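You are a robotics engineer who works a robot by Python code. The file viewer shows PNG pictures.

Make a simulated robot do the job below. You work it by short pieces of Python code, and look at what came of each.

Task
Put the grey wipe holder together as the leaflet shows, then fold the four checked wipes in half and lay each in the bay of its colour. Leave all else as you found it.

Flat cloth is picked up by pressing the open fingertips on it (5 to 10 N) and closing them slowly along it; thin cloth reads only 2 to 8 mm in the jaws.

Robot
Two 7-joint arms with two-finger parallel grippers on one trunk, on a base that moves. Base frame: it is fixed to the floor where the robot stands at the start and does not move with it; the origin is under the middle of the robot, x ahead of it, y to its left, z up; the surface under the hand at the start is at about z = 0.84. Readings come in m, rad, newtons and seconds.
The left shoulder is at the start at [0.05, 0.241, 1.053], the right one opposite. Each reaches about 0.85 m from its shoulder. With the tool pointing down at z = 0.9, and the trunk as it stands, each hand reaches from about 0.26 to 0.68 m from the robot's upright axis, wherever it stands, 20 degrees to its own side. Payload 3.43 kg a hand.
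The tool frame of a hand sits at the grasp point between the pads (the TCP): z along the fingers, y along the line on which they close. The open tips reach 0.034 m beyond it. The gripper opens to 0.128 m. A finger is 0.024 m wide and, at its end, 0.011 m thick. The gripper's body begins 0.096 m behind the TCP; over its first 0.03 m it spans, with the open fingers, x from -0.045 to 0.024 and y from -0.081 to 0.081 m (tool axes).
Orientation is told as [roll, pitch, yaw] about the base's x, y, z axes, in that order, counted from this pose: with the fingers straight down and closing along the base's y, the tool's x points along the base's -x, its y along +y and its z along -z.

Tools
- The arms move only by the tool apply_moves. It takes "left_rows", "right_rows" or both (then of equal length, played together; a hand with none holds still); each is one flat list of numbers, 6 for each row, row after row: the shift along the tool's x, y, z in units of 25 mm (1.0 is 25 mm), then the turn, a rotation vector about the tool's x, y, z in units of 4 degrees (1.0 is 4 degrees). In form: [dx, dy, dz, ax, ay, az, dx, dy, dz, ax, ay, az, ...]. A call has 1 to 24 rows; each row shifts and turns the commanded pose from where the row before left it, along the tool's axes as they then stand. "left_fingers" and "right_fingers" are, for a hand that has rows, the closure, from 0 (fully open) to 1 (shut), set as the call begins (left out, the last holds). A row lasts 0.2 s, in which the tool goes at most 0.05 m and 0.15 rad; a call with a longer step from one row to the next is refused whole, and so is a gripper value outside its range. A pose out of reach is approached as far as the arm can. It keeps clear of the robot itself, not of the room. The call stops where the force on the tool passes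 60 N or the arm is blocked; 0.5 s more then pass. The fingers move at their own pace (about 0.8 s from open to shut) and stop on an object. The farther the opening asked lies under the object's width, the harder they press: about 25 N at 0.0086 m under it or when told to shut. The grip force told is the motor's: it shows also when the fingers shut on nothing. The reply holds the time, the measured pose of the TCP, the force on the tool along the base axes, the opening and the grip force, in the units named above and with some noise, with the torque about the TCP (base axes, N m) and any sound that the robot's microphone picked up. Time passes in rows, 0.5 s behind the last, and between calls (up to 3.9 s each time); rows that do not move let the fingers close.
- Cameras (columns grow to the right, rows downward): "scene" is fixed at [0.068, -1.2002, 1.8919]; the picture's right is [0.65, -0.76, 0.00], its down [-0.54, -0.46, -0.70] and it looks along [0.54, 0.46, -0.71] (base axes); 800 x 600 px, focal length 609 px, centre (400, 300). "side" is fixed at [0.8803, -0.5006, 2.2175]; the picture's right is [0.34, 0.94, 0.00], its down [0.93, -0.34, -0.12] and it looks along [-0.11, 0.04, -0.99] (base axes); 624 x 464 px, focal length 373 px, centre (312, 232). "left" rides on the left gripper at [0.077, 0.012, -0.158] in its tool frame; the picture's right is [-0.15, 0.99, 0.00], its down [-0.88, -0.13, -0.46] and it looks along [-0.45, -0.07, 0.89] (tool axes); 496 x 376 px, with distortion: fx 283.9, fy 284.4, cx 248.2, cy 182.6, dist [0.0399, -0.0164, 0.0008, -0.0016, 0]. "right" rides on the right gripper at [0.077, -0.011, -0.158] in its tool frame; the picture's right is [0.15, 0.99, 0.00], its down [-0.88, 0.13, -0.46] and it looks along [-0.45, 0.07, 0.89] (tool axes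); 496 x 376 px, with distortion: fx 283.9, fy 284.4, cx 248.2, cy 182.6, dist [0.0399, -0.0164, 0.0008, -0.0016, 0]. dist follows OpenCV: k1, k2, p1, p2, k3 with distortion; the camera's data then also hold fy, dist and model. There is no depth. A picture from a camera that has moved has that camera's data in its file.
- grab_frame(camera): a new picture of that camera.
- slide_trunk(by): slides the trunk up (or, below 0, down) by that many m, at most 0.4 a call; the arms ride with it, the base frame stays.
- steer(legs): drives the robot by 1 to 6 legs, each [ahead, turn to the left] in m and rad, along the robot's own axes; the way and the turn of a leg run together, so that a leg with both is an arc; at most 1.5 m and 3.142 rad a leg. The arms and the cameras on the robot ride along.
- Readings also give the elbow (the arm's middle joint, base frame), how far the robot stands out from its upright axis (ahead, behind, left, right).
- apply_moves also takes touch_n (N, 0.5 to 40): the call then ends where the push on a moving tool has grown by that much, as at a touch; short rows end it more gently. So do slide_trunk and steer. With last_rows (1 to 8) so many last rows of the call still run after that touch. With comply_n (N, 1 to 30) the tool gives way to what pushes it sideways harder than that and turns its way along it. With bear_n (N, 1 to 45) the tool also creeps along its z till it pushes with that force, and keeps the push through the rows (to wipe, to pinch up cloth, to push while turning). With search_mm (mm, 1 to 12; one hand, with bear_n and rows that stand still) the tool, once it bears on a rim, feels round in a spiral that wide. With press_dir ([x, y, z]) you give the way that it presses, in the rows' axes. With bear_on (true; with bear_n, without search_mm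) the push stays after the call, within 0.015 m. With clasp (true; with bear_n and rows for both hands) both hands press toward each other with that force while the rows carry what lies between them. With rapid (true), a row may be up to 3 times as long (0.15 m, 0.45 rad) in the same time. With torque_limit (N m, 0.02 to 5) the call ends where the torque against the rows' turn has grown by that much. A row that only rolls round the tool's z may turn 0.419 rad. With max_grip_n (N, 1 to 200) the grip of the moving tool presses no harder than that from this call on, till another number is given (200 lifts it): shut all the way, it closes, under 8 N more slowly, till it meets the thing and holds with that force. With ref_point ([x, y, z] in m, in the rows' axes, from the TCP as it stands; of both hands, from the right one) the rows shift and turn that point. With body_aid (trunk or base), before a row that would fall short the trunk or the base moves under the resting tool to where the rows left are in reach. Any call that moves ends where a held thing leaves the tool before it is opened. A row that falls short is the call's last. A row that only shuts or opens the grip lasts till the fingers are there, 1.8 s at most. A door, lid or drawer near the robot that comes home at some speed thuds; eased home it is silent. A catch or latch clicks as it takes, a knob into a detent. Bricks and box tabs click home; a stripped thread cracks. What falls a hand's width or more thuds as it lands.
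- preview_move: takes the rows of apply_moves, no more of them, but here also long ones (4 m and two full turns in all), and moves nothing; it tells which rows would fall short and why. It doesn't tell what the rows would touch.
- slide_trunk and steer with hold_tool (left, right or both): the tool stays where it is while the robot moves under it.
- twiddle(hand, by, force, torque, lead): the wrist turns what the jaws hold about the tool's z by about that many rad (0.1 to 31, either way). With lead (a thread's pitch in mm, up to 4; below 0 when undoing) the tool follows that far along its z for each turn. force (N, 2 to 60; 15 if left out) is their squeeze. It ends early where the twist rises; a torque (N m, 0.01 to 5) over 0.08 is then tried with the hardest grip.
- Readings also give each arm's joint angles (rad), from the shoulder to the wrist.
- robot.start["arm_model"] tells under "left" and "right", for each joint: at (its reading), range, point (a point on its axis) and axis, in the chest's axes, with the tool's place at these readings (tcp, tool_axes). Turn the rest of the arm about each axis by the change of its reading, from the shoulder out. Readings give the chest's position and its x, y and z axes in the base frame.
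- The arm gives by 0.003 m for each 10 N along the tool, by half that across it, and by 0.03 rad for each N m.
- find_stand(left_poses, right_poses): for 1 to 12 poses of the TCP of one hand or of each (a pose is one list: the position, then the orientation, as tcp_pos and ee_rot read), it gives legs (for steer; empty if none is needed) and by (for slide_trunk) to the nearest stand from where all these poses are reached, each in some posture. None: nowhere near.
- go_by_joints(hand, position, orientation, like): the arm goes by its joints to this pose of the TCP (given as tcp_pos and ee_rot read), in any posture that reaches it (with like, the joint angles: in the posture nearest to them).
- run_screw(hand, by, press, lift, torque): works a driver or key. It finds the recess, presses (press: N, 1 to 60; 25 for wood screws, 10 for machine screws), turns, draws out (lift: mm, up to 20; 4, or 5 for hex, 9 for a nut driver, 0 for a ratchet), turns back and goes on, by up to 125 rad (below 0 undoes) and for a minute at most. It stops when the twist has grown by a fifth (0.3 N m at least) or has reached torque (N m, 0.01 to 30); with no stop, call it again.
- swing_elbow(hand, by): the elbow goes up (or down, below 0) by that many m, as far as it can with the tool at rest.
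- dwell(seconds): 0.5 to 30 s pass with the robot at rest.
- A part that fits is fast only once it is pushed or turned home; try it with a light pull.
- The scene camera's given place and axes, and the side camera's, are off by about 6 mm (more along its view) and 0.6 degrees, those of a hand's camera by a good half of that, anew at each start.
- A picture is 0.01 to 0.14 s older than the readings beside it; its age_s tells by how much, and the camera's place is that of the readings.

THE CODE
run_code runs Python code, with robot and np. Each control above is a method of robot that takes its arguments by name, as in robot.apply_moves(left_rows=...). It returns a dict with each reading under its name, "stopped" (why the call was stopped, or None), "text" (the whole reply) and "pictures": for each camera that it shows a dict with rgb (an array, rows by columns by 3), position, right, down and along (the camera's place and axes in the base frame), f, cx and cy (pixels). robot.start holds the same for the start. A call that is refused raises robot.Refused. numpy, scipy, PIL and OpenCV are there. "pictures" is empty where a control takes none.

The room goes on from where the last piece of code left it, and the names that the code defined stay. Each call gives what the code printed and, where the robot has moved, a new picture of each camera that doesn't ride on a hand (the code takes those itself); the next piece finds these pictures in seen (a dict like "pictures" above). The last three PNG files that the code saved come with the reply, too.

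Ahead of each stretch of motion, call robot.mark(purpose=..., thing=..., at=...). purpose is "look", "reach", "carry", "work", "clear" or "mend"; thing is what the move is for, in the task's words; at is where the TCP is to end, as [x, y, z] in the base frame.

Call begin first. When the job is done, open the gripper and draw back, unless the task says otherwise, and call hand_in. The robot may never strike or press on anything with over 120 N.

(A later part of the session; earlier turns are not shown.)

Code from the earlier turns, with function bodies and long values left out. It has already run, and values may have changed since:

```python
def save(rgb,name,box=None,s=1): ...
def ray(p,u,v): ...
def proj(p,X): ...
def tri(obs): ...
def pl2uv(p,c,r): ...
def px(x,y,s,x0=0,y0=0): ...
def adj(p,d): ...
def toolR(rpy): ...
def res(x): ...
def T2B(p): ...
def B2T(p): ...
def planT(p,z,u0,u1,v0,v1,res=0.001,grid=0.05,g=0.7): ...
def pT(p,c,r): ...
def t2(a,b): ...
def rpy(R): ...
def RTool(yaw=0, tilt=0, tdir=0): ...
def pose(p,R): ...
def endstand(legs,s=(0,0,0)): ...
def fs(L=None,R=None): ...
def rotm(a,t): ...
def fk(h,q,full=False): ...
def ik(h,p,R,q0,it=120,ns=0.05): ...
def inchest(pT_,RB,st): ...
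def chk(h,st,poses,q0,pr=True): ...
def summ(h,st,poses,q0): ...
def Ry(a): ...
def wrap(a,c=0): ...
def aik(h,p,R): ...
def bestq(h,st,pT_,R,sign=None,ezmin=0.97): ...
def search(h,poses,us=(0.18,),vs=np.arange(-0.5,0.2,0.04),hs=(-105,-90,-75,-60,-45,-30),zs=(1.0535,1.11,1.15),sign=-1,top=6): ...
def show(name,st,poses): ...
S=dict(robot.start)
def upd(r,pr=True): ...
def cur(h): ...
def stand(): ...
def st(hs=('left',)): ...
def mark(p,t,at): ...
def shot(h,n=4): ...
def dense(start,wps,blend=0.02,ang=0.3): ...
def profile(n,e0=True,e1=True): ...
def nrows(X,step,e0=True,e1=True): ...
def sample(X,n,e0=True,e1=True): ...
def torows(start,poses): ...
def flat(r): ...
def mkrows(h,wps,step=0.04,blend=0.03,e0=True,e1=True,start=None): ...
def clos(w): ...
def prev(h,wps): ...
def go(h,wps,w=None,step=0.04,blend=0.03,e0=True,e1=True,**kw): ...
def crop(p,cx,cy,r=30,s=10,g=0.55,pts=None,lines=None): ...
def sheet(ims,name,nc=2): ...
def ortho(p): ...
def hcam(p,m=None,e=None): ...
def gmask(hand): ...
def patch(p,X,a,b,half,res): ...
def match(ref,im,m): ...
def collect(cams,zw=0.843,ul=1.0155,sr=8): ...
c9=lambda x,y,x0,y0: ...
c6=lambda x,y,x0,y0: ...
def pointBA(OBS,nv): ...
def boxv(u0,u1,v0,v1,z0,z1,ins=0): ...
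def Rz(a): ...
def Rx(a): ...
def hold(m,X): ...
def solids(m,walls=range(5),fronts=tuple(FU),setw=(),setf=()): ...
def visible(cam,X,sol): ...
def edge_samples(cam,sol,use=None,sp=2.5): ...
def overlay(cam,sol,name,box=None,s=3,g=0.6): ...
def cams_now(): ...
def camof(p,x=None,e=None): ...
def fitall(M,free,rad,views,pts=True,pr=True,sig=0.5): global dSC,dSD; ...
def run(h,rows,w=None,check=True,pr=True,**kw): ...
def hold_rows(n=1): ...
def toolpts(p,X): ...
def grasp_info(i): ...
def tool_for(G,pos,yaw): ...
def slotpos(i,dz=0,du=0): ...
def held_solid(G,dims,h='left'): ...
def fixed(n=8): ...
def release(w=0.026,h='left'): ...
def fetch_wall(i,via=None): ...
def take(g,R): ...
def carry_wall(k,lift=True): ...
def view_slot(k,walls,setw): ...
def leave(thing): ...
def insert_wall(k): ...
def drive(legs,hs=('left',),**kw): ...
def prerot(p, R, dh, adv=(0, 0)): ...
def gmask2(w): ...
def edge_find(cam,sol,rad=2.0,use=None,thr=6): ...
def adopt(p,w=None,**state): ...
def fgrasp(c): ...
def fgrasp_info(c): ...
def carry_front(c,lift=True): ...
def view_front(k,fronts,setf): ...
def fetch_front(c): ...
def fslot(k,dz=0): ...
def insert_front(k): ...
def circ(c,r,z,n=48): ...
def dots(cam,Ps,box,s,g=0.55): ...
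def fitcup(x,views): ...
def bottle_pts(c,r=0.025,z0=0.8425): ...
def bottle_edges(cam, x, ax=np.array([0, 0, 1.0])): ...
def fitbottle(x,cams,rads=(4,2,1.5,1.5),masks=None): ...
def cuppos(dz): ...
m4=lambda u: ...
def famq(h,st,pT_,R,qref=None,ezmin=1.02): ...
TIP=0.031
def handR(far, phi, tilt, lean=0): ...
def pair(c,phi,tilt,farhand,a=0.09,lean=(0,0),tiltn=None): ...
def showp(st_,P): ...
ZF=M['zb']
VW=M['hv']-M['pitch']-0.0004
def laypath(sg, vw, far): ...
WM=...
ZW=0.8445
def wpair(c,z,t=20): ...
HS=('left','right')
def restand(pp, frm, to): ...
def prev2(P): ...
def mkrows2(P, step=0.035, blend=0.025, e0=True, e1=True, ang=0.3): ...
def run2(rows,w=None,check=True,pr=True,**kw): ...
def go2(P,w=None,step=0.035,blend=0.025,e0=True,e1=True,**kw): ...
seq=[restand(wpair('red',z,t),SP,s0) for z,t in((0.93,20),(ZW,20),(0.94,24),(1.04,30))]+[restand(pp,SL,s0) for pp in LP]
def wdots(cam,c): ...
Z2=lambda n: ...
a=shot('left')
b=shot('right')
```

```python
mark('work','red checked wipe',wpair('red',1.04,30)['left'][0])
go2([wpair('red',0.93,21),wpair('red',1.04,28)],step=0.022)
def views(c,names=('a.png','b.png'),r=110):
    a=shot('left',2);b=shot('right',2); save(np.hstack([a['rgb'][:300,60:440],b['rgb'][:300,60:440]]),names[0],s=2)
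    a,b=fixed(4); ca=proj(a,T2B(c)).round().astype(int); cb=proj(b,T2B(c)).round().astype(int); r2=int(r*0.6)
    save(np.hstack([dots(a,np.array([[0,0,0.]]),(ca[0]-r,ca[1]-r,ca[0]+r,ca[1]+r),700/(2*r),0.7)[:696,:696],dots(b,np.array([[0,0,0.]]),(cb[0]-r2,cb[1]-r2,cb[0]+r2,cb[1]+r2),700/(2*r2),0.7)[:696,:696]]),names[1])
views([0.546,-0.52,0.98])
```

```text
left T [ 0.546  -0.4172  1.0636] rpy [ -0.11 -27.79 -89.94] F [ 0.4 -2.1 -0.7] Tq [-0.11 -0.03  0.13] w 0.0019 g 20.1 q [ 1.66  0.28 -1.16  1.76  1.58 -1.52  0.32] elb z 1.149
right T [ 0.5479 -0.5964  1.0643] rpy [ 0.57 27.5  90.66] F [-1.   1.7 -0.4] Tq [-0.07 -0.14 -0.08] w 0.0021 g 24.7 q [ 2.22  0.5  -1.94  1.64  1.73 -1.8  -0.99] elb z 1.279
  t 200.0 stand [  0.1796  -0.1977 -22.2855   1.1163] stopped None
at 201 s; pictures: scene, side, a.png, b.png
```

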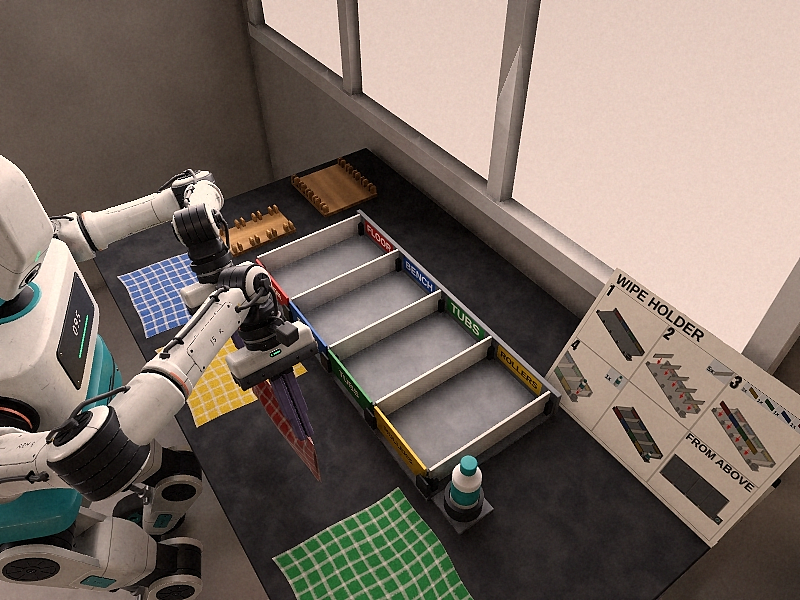

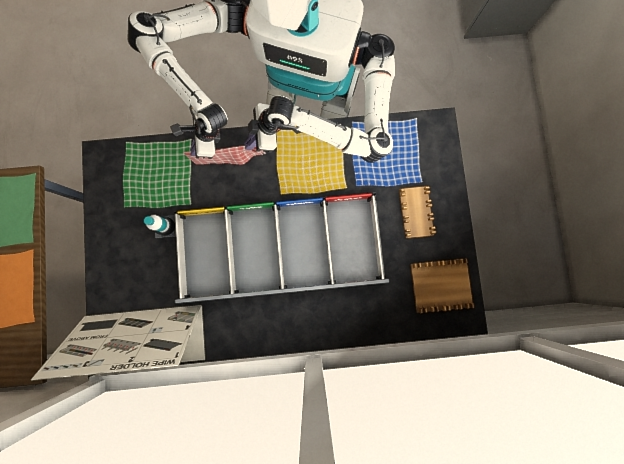

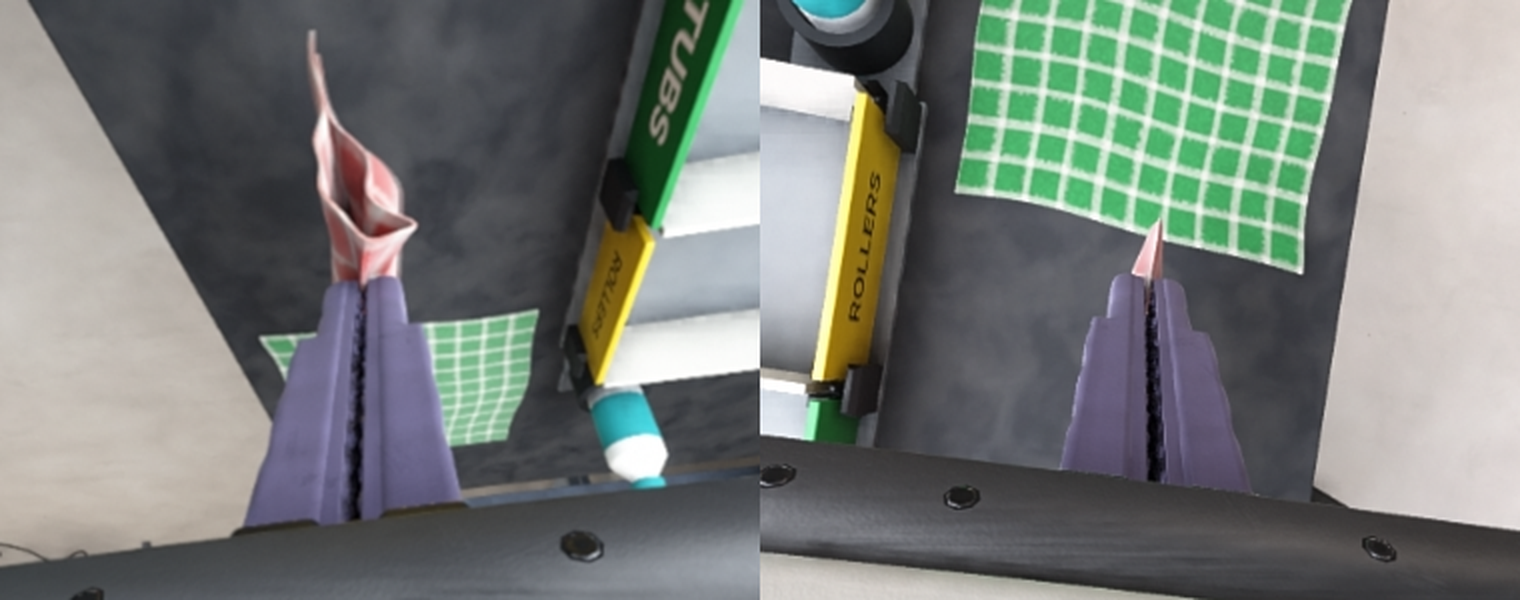

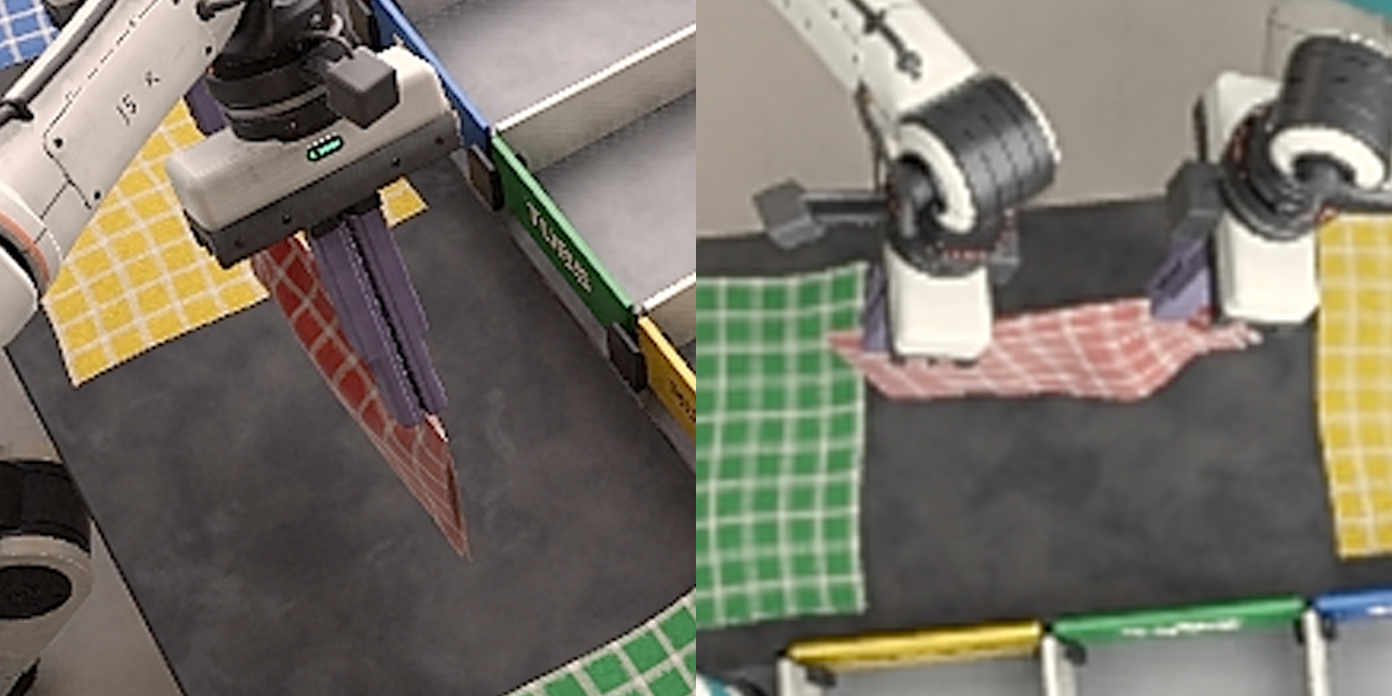

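```python
a,b=fixed(3); ca=proj(a,T2B([0.546,-0.52,0.98])).round()
d_=B2T(ray(a,ca[0]-110+468*220/700,ca[1]-110+557*220/700)); C=B2T(a['position']); print('corner',C+d_*(-0.643-C[1])/d_[1])
def laypath(sg,vw,far,uc=0.872):
    K=[(0.018,0.185,34,35,0,-14),(0.020,0.122,34,34,0,-13),(0.040,0.098,33,34,2,-11),(0.075,0.070,33,33,4,-7),(0.112,0.034,33,33,5,-3),(0.135,0.009,33,32,5,0)]
    return [pair([uc,vw+sg*s_,ZF+z],0,tf,far,lean=(sg*lf,sg*ln),tiltn=tn) for s_,z,tf,tn,lf,ln in K]
LP=laypath(1,VW,'right')
mark('carry','red checked wipe',LP[-1]['left'][0])
r=drive([[0.026,np.radians(19-stand()[2])]],hs=HS)
def pairnow(far):
    tp={h:cur(h)[0]+TIP*B2T(cur(h)[1][:,2]) for h in HS}; near=[h for h in HS if h!=far][0]; d=tp[far]-tp[near]
    return (tp[far]+tp[near])/2,np.degrees(np.arctan2(d[1],d[0])),np.linalg.norm(d)/2
def swing(far,vt,uc=0.872,z=0.19,sg=1,n=4):
    c,phi,a_=pairnow(far); e=np.array([uc,vt,ZF+z]); out=[]
    for k in range(1,n):
        f=k/n; out.append(pair(c+(e-c)*f,phi*(1-f),28+6*f,far,lean=(0,-14*sg*f),tiltn=28+7*f))
    return out
print(pairnow('right'))
P=swing('right',VW+0.018)+[LP[0]]; prev2(P+LP[1:])
if not r['stopped']:
    go2(P,step=0.03); views([0.872,VW+0.05,0.95])
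```

```text
corner [ 0.5466 -0.643   0.9324]
left T [ 0.6228 -0.1138  1.0631] rpy [  0.   -27.79 -47.71] F [ 1.6 -2.4  0.1] Tq [ 0.2  -0.11  0.17] w 0.0019 g 20.4 q [ 1.65  0.28 -1.16  1.77  1.58 -1.52  0.32] elb z 1.149
right T [ 0.7443 -0.2454  1.0637] rpy [  0.52  27.9  132.88] F [-2.9  1.8  1.3] Tq [ 0.02 -0.16 -0.13] w 0.0021 g 24.9 q [ 2.22  0.5  -1.94  1.64  1.73 -1.8  -0.98] elb z 1.279
  t 203.4 stand [ 0.2042 -0.1976 19.9448  1.1164] stopped None
(array([ 0.6932, -0.1903,  1.036 ]), np.float64(-47.34756748153459), np.float64(0.08954892502000532))
every row is in reach
left T [ 0.7658 -0.1723  1.0603] rpy [-17.13 -33.92   9.87] F [ 3.2 -0.4 -0.8] Tq [ 0.03 -0.19  0.32] w 0.0019 g 20.5 q [ 1.68 -0.07 -1.28  1.3   1.19 -1.37  1.11] elb z 1.157
right T [ 0.9445 -0.1786  1.062 ] rpy [ -0.11  33.8  179.69] F [-3.3 -0.4 -0.3] Tq [-0.06  0.   -0.32] w 0.0019 g 25.3 q [ 1.99  0.39 -1.89  1.03  1.49 -1.3  -2.14] elb z 1.23
  t 206.4 stand [ 0.2043 -0.1978 19.9676  1.1164] stopped None
at 207 s; pictures: scene, side, a.png, b.png
```

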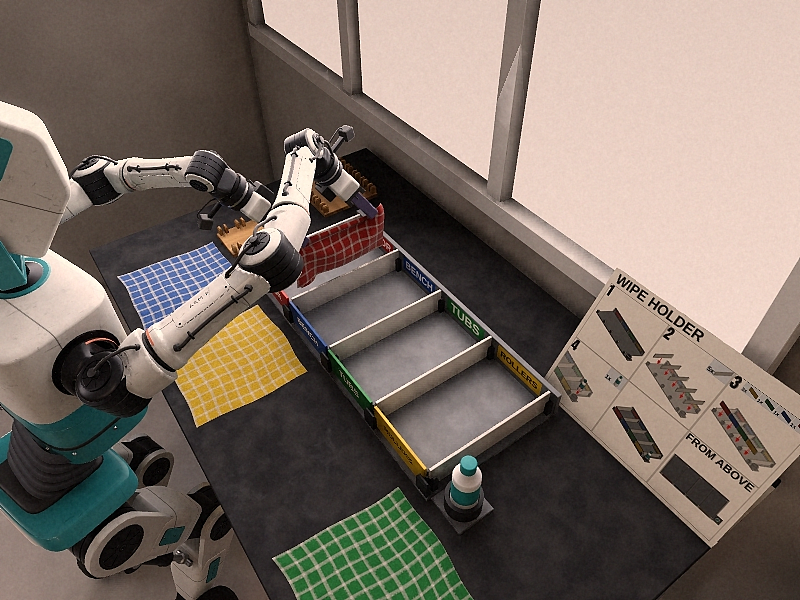

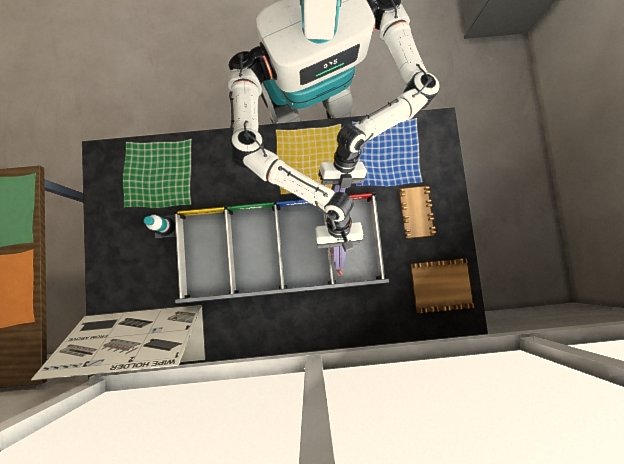

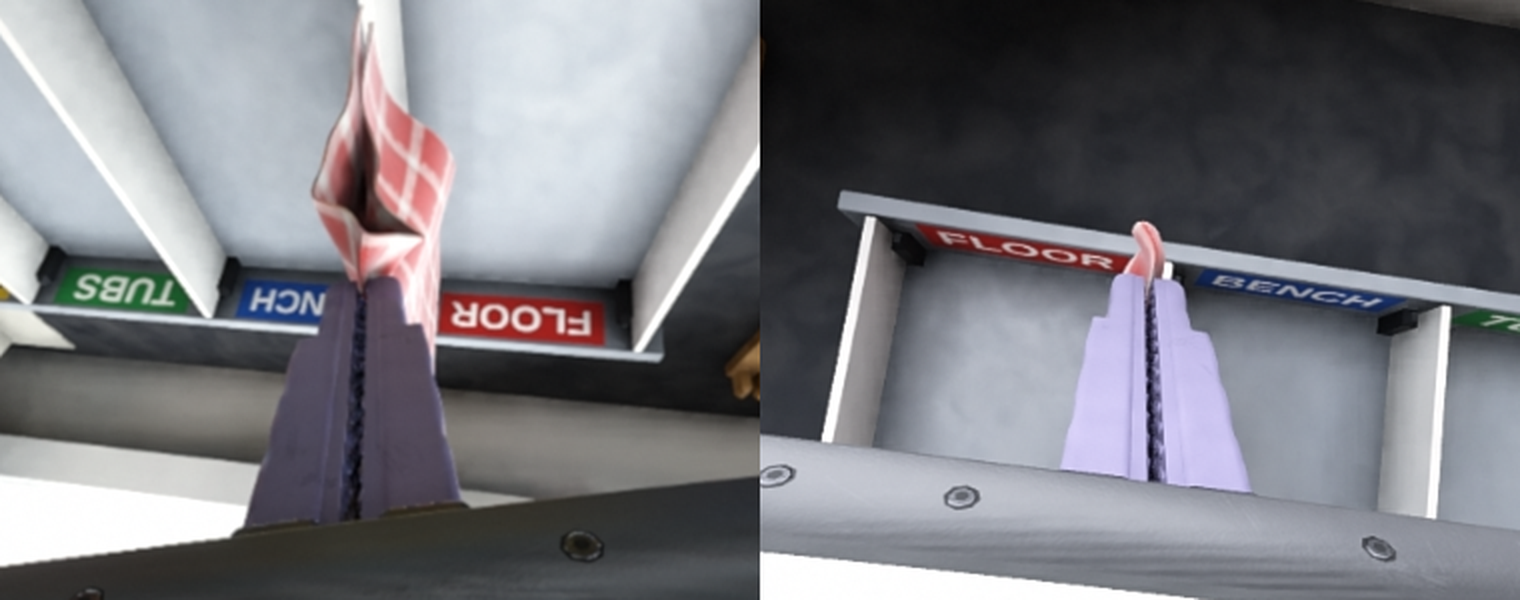

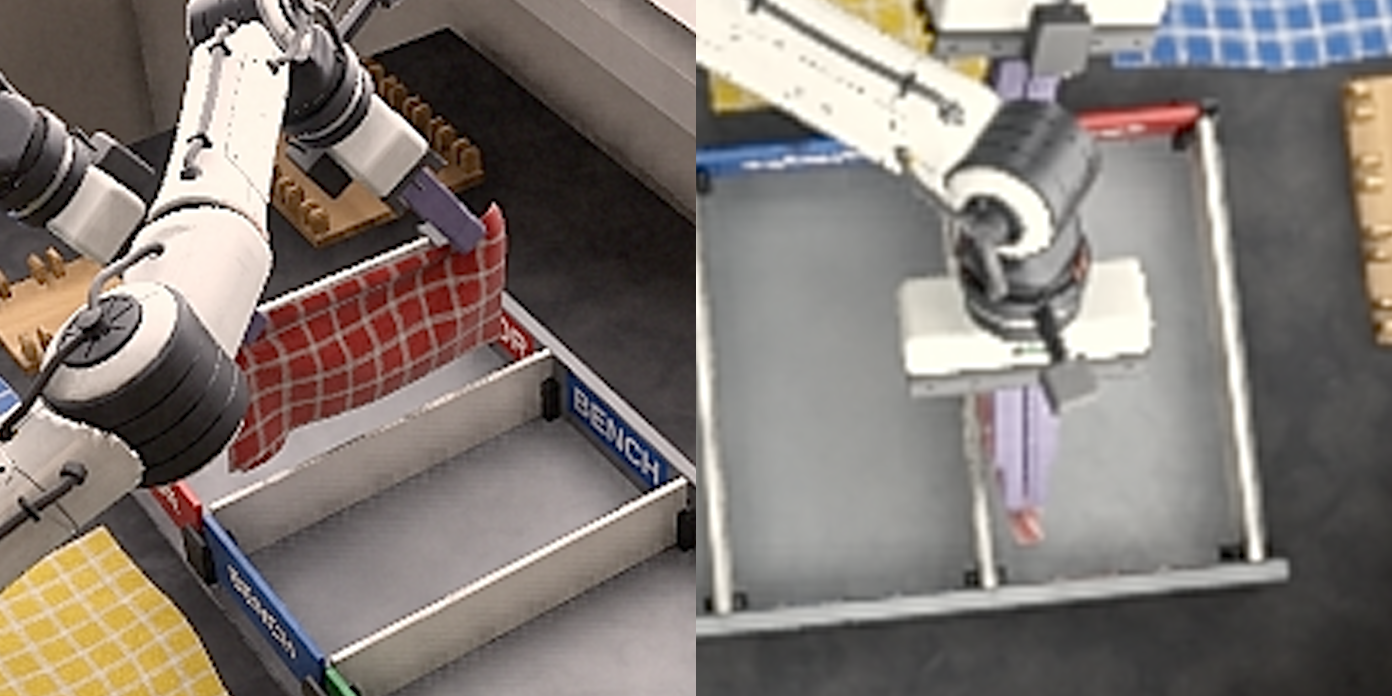

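```python
def laypath(sg,vw,far,uc=0.872,s0=0.030):
    K=[(s0,0.185,33,34,0,-10),(s0+0.003,0.160,33,34,0,-8),(s0-0.002,0.118,33,33,1,-7),(s0+0.016,0.094,33,33,2,-6),(0.080,0.068,33,33,4,-4),(0.115,0.033,33,32,5,-2),(0.137,0.010,33,32,5,0)]
    return [pair([uc,vw+sg*s_,ZF+z],0,tf,far,lean=(sg*lf,sg*ln),tiltn=tn) for s_,z,tf,tn,lf,ln in K]
LP=laypath(1,VW,'right')
go2(LP[1:],step=0.016,blend=0.012); views([0.872,VW+0.08,0.87],r=90)
```

```text
left T [ 0.7661 -0.0589  0.8905] rpy [ -0.   -32.49  -0.04] F [3.6 0.2 1.2] Tq [-0.03 -0.42  0.31] w 0.0019 g 20.5 q [ 1.49  0.14 -1.55  1.45  1.01 -1.26  1.03] elb z 1.091
right T [ 0.9449 -0.0621  0.8895] rpy [ -5.67  32.89 177.06] F [-4.3 -2.4  4.1] Tq [-0.05 -0.02 -0.28] w 0.0019 g 25.4 q [ 1.64  0.08 -1.91  0.72  1.39 -1.04 -2.  ] elb z 1.13
  t 210.4 stand [ 0.2038 -0.1979 19.9619  1.1161] stopped None
at 210 s; pictures: scene, side, a.png, b.png
```

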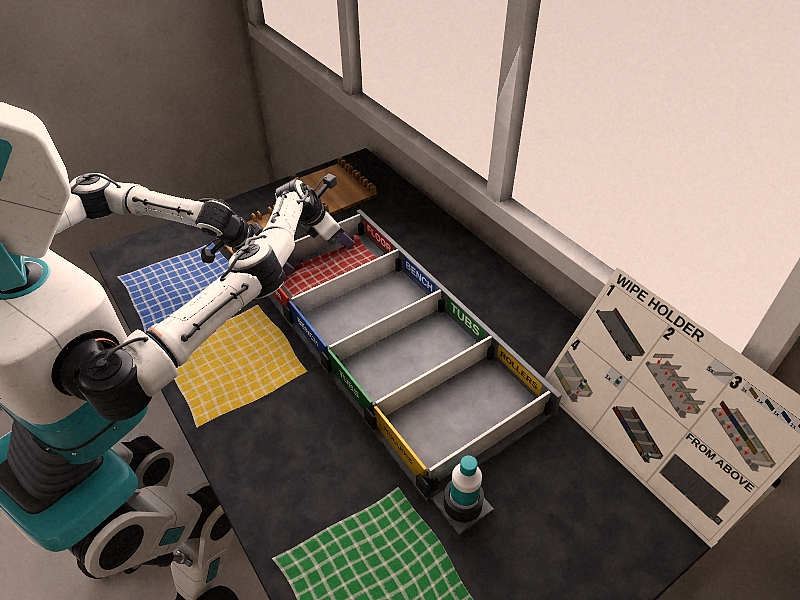

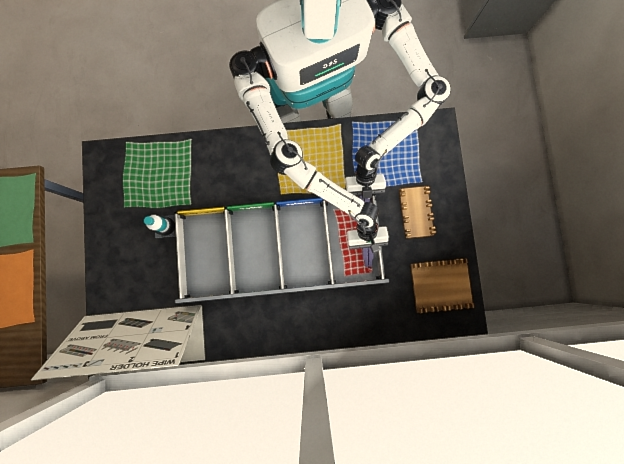

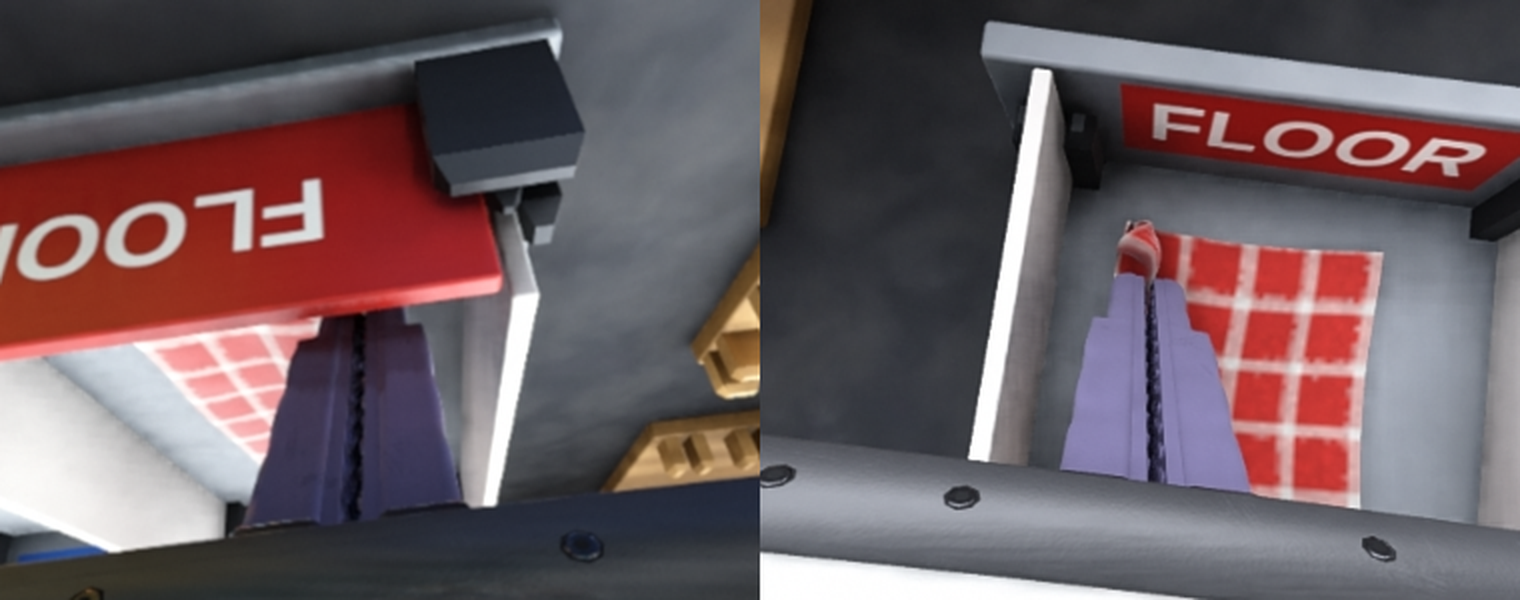

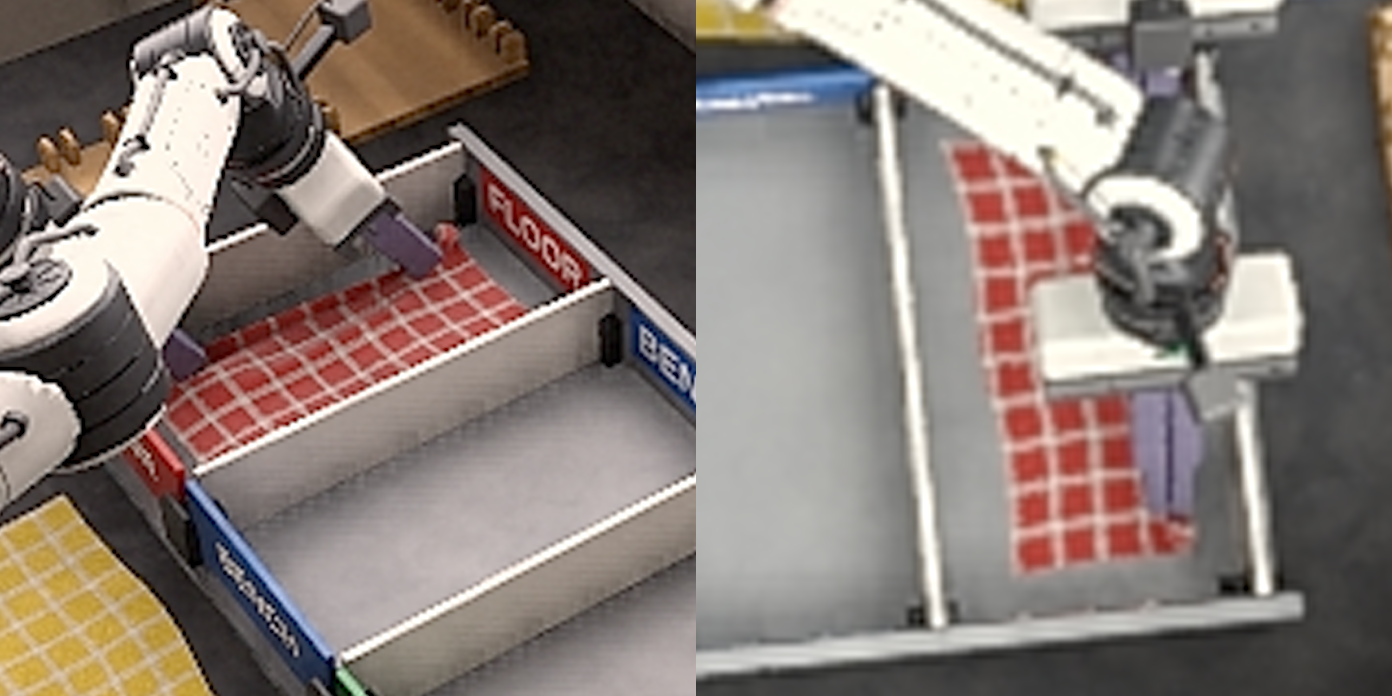

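```python
def unhand(c,sg,vw,far):
    mark('clear',c+' checked wipe',pair([0.86,vw+sg*0.135,ZF+0.11],0,32,far)['left'][0])
    run2(Z2(2),w=0.020,check=False,pr=False)
    P=[{h:(cur(h)[0]+[0,sg*0.002,0.022],cur(h)[1]) for h in HS},pair([0.865,vw+sg*0.135,ZF+0.11],0,32,far,lean=(sg*4,0))]
    go2(P,step=0.02,blend=0.01)
unhand('red',1,VW,'right'); views([0.872,VW+0.08,0.87],r=90)
```

```text
left T [ 0.7568 -0.0631  0.9846] rpy [  0.   -31.    -0.04] F [ 1.2  0.4 -0.5] Tq [0.12 0.09 0.15] w 0.0199 g 0.0 q [ 1.64  0.13 -1.44  1.44  1.18 -1.42  0.98] elb z 1.14
right T [ 0.9386 -0.0638  0.9847] rpy [ -5.1   32.03 177.29] F [-0.6 -0.9 -0.5] Tq [ 0.1  -0.17 -0.31] w 0.0201 g 0.1 q [ 1.78  0.09 -1.81  0.72  1.44 -1.21 -2.09] elb z 1.174
  t 214.1 stand [ 0.2043 -0.1978 19.9676  1.1154] stopped None
at 214 s; pictures: scene, side, a.png, b.png
```

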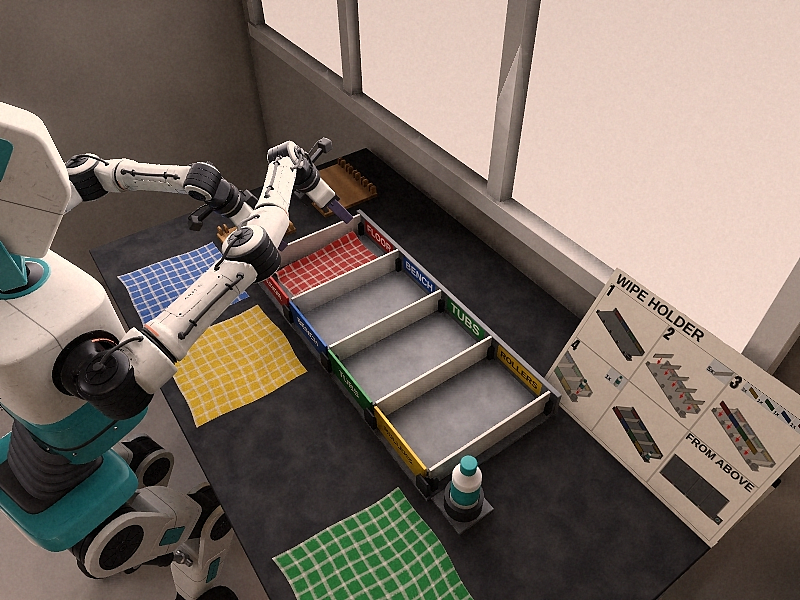

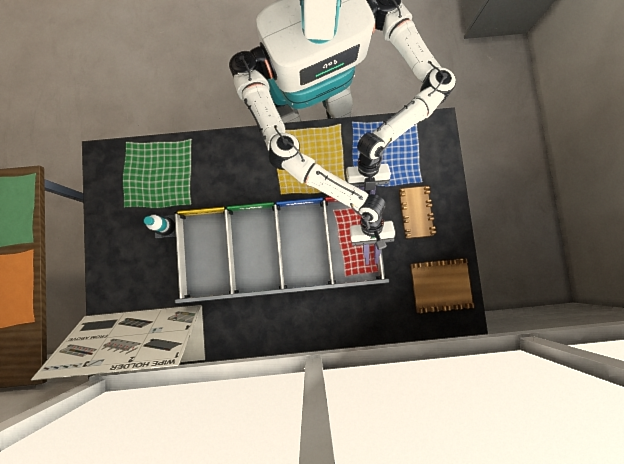

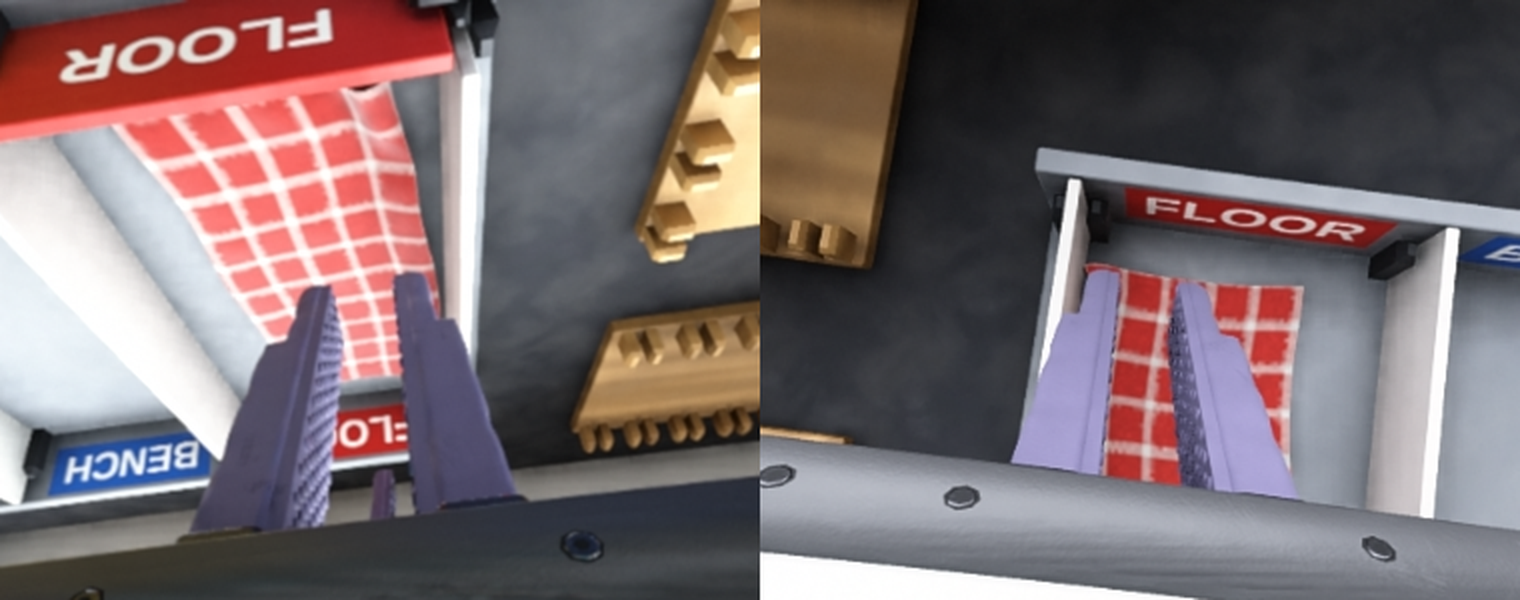

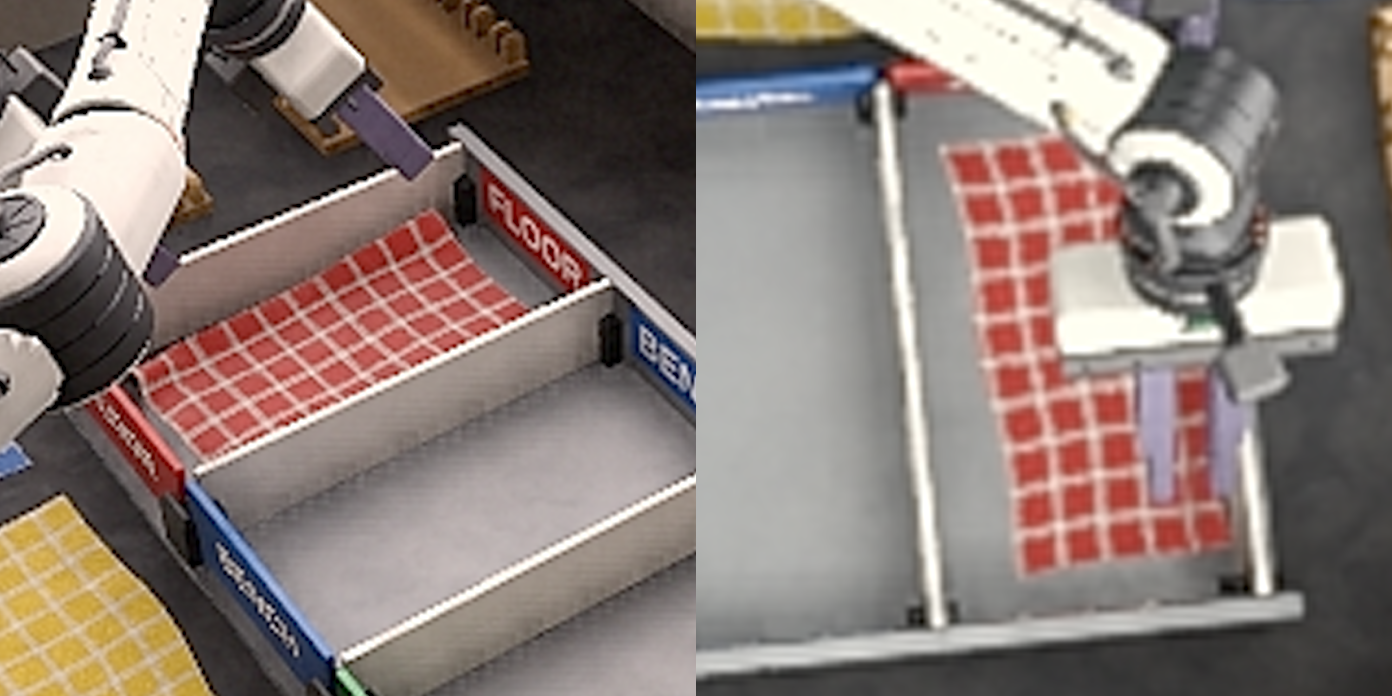

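```python
def toward(far,c_end,phi_end,t_end,zmid,n=4,t0=32):
    c,phi,a_=pairnow(far); out=[]
    for k in range(1,n+1):
        f=k/n; cc=c+(np.array(c_end)-c)*f
        if k<n: cc[2]=max(cc[2],zmid)
        out.append(pair(cc,phi+(phi_end-phi)*f,t0+(t_end-t0)*f,far))
    return out
mark('reach','blue checked wipe',wpair('blue',ZW+0.004)['left'][0])
P=toward('right',WM['blue'][0]+[0.915],WM['blue'][1]-180,-20,0.955)
print([np.abs(P[-1][h][1]-wpair('blue',0.915)[h][1]).max() for h in HS])
s0=stand(); SL=(s0[0],s0[1],-19.5,s0[3])
LP=laypath(-1,VW,'left')
prev2(P+[wpair('blue',ZW),wpair('blue',1.04,28)]+[restand(pp,SL,s0) for pp in LP])
go2(P,w=0.04,step=0.038)
a=shot('left');b=shot('right'); sheet([wdots(camof(a,e=np.zeros(6)),'blue'),wdots(camof(b,e=np.zeros(6)),'blue')],'a.png')
a,b=fixed(10); save(np.hstack([planT(b,0.853,0.70,1.04,-0.21,0.0,0.0004,0.05),planT(a,0.853,0.70,1.04,-0.21,0.0,0.0004,0.05)]),'b.png')
```

```text
[np.float64(2.220446049250313e-16), np.float64(5.551115123125783e-17)]
every row is in reach
left T [0.5503 0.1384 0.9447] rpy [  0.17  20.11 -92.92] F [-2.2  0.4  0.8] Tq [-0.02 -0.4  -0.05] w 0.04 g 0.0 q [ 1.83  0.62 -1.71  1.93  1.55 -1.78 -0.7 ] elb z 1.182
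right T [ 0.5407 -0.0439  0.9441] rpy [ -0.11 -19.88  87.79] F [-0.3  0.   0.7] Tq [-0.01 -0.18 -0.02] w 0.04 g 0.0 q [ 1.86  0.4  -1.68  2.05  1.65 -1.14  0.48] elb z 1.197
  t 218.0 stand [ 0.2044 -0.1977 19.9676  1.1168] stopped None
at 218 s; pictures: scene, side, a.png, b.png
```

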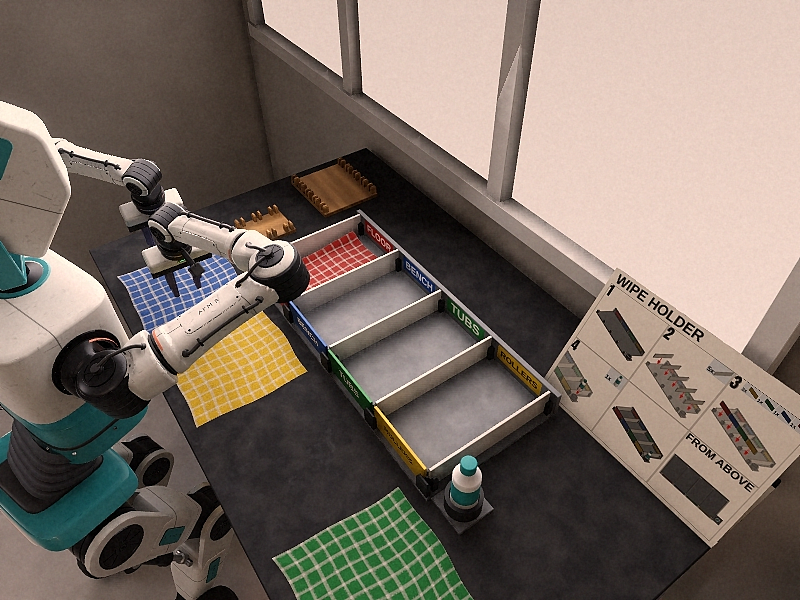

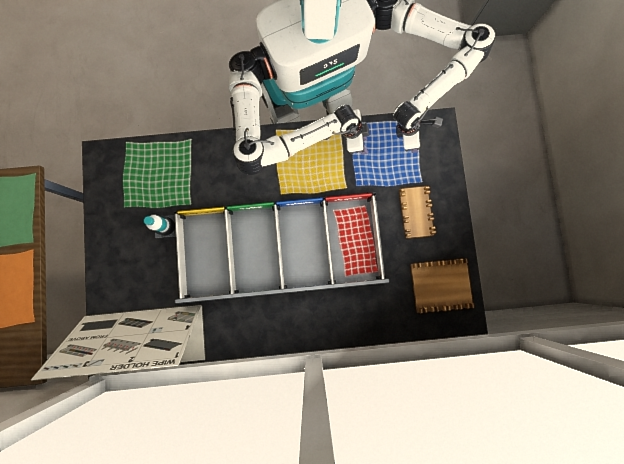

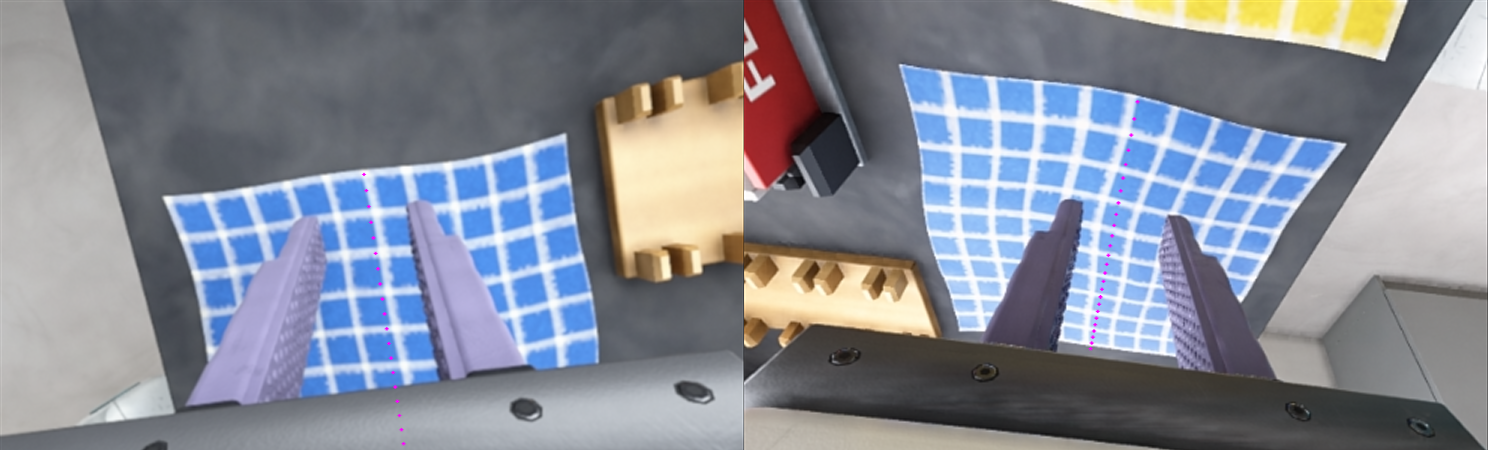

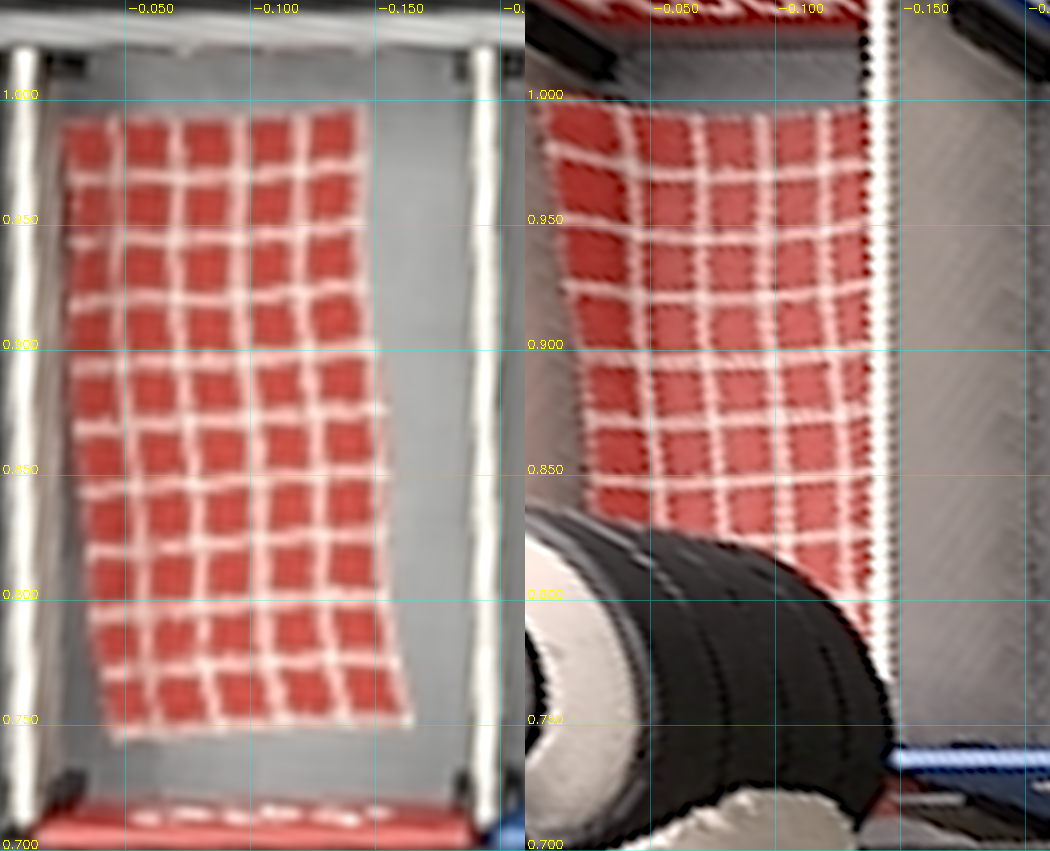

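```python
WM['blue']=([0.5473,0.058],87.3)
def pinch(c,t=20,**kw):
    go2([wpair(c,0.851,t)],step=0.022,pr=False,**kw)
    mark('work',c+' checked wipe',wpair(c,ZW+0.004,t)['left'][0])
    for i in range(3):
        run2(Z2(5 if i==0 else 3),check=False,bear_n=7,pr=False)
        f=[S[h+'_wrist_force'][2] for h in HS]; print('bear',f)
        if min(f)>4.5: break
    run2(Z2(5),w=0.0,check=False,bear_n=7)
    a=shot('left',2);b=shot('right',2); save(np.hstack([a['rgb'][:300,80:420],b['rgb'][:300,80:420]]),'c.png',s=2.2)
    return all(0.001<S[h+'_grip_width']<0.009 for h in HS)
ok=pinch('blue',max_grip_n=200); print(ok)
```

```text
bear [5.8, 6.7]
left T [0.5511 0.1388 0.8773] rpy [  0.29  20.   -92.75] F [ 0.  -0.4  5.7] Tq [ 0.08 -0.25  0.03] w 0.0048 g 3.9 q [ 1.7   0.62 -1.78  1.94  1.4  -1.68 -0.66] elb z 1.147
right T [ 0.5424 -0.0407  0.8771] rpy [ -0.   -20.23  87.28] F [ 0.1 -0.7  8.8] Tq [-0.06  0.2   0.02] w 0.0025 g 4.9 q [ 1.72  0.38 -1.78  2.04  1.45 -1.06  0.53] elb z 1.158
  t 226.6 stand [ 0.2036 -0.1983 19.9676  1.1169] stopped None
True
at 227 s; pictures: scene, side, c.png
```

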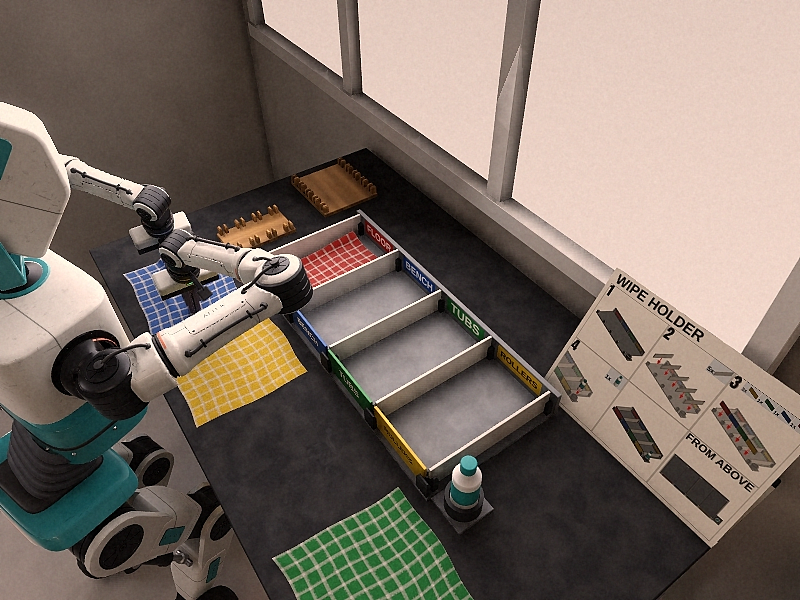

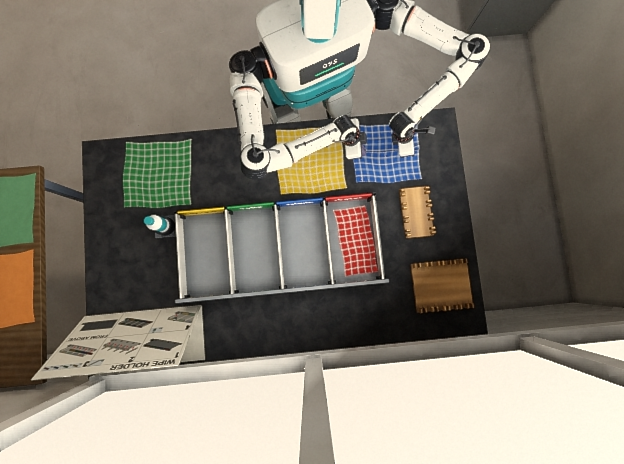

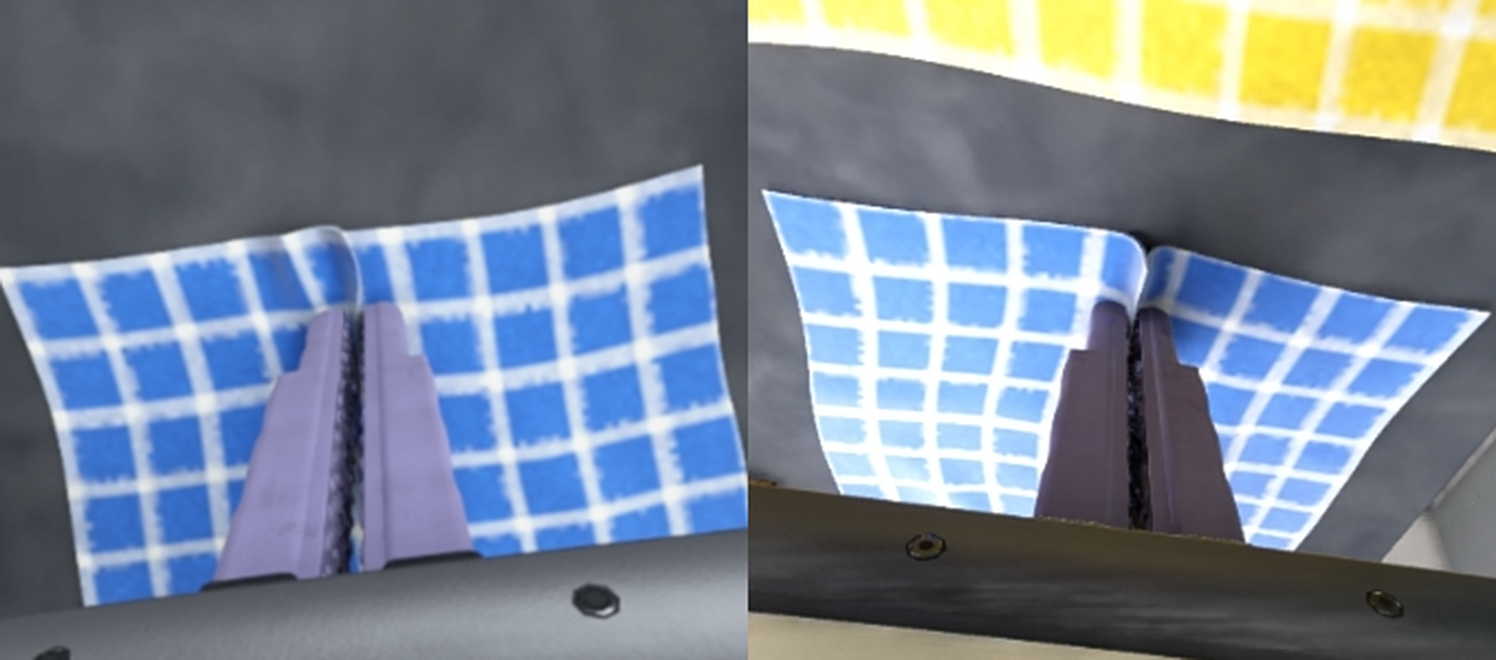

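```python
run2(Z2(2),w=0.0,check=False)
def lift(c):
    mark('work',c+' checked wipe',wpair(c,1.04,28)['left'][0])
    go2([wpair(c,0.93,21),wpair(c,1.043,28)],step=0.024)
if all(S[h+'_grasp_force']>15 and S[h+'_grip_width']>0.001 for h in HS):
    lift('blue'); views([0.546,0.058,0.98])
```

```text
left T [0.5511 0.1388 0.8773] rpy [  0.17  20.   -92.75] F [-0.3 -0.6  5.9] Tq [ 0.07 -0.2   0.04] w 0.0048 g 4.3 q [ 1.7   0.62 -1.78  1.94  1.4  -1.68 -0.66] elb z 1.147
right T [ 0.5424 -0.0408  0.8771] rpy [ -0.   -20.23  87.28] F [ 0.1 -0.2  8.2] Tq [-0.06  0.17  0.01] w 0.0025 g 5.0 q [ 1.72  0.38 -1.78  2.04  1.45 -1.06  0.53] elb z 1.158
  t 227.1 stand [ 0.2037 -0.1982 19.9676  1.1168] stopped None
at 227 s; pictures: scene, side
```

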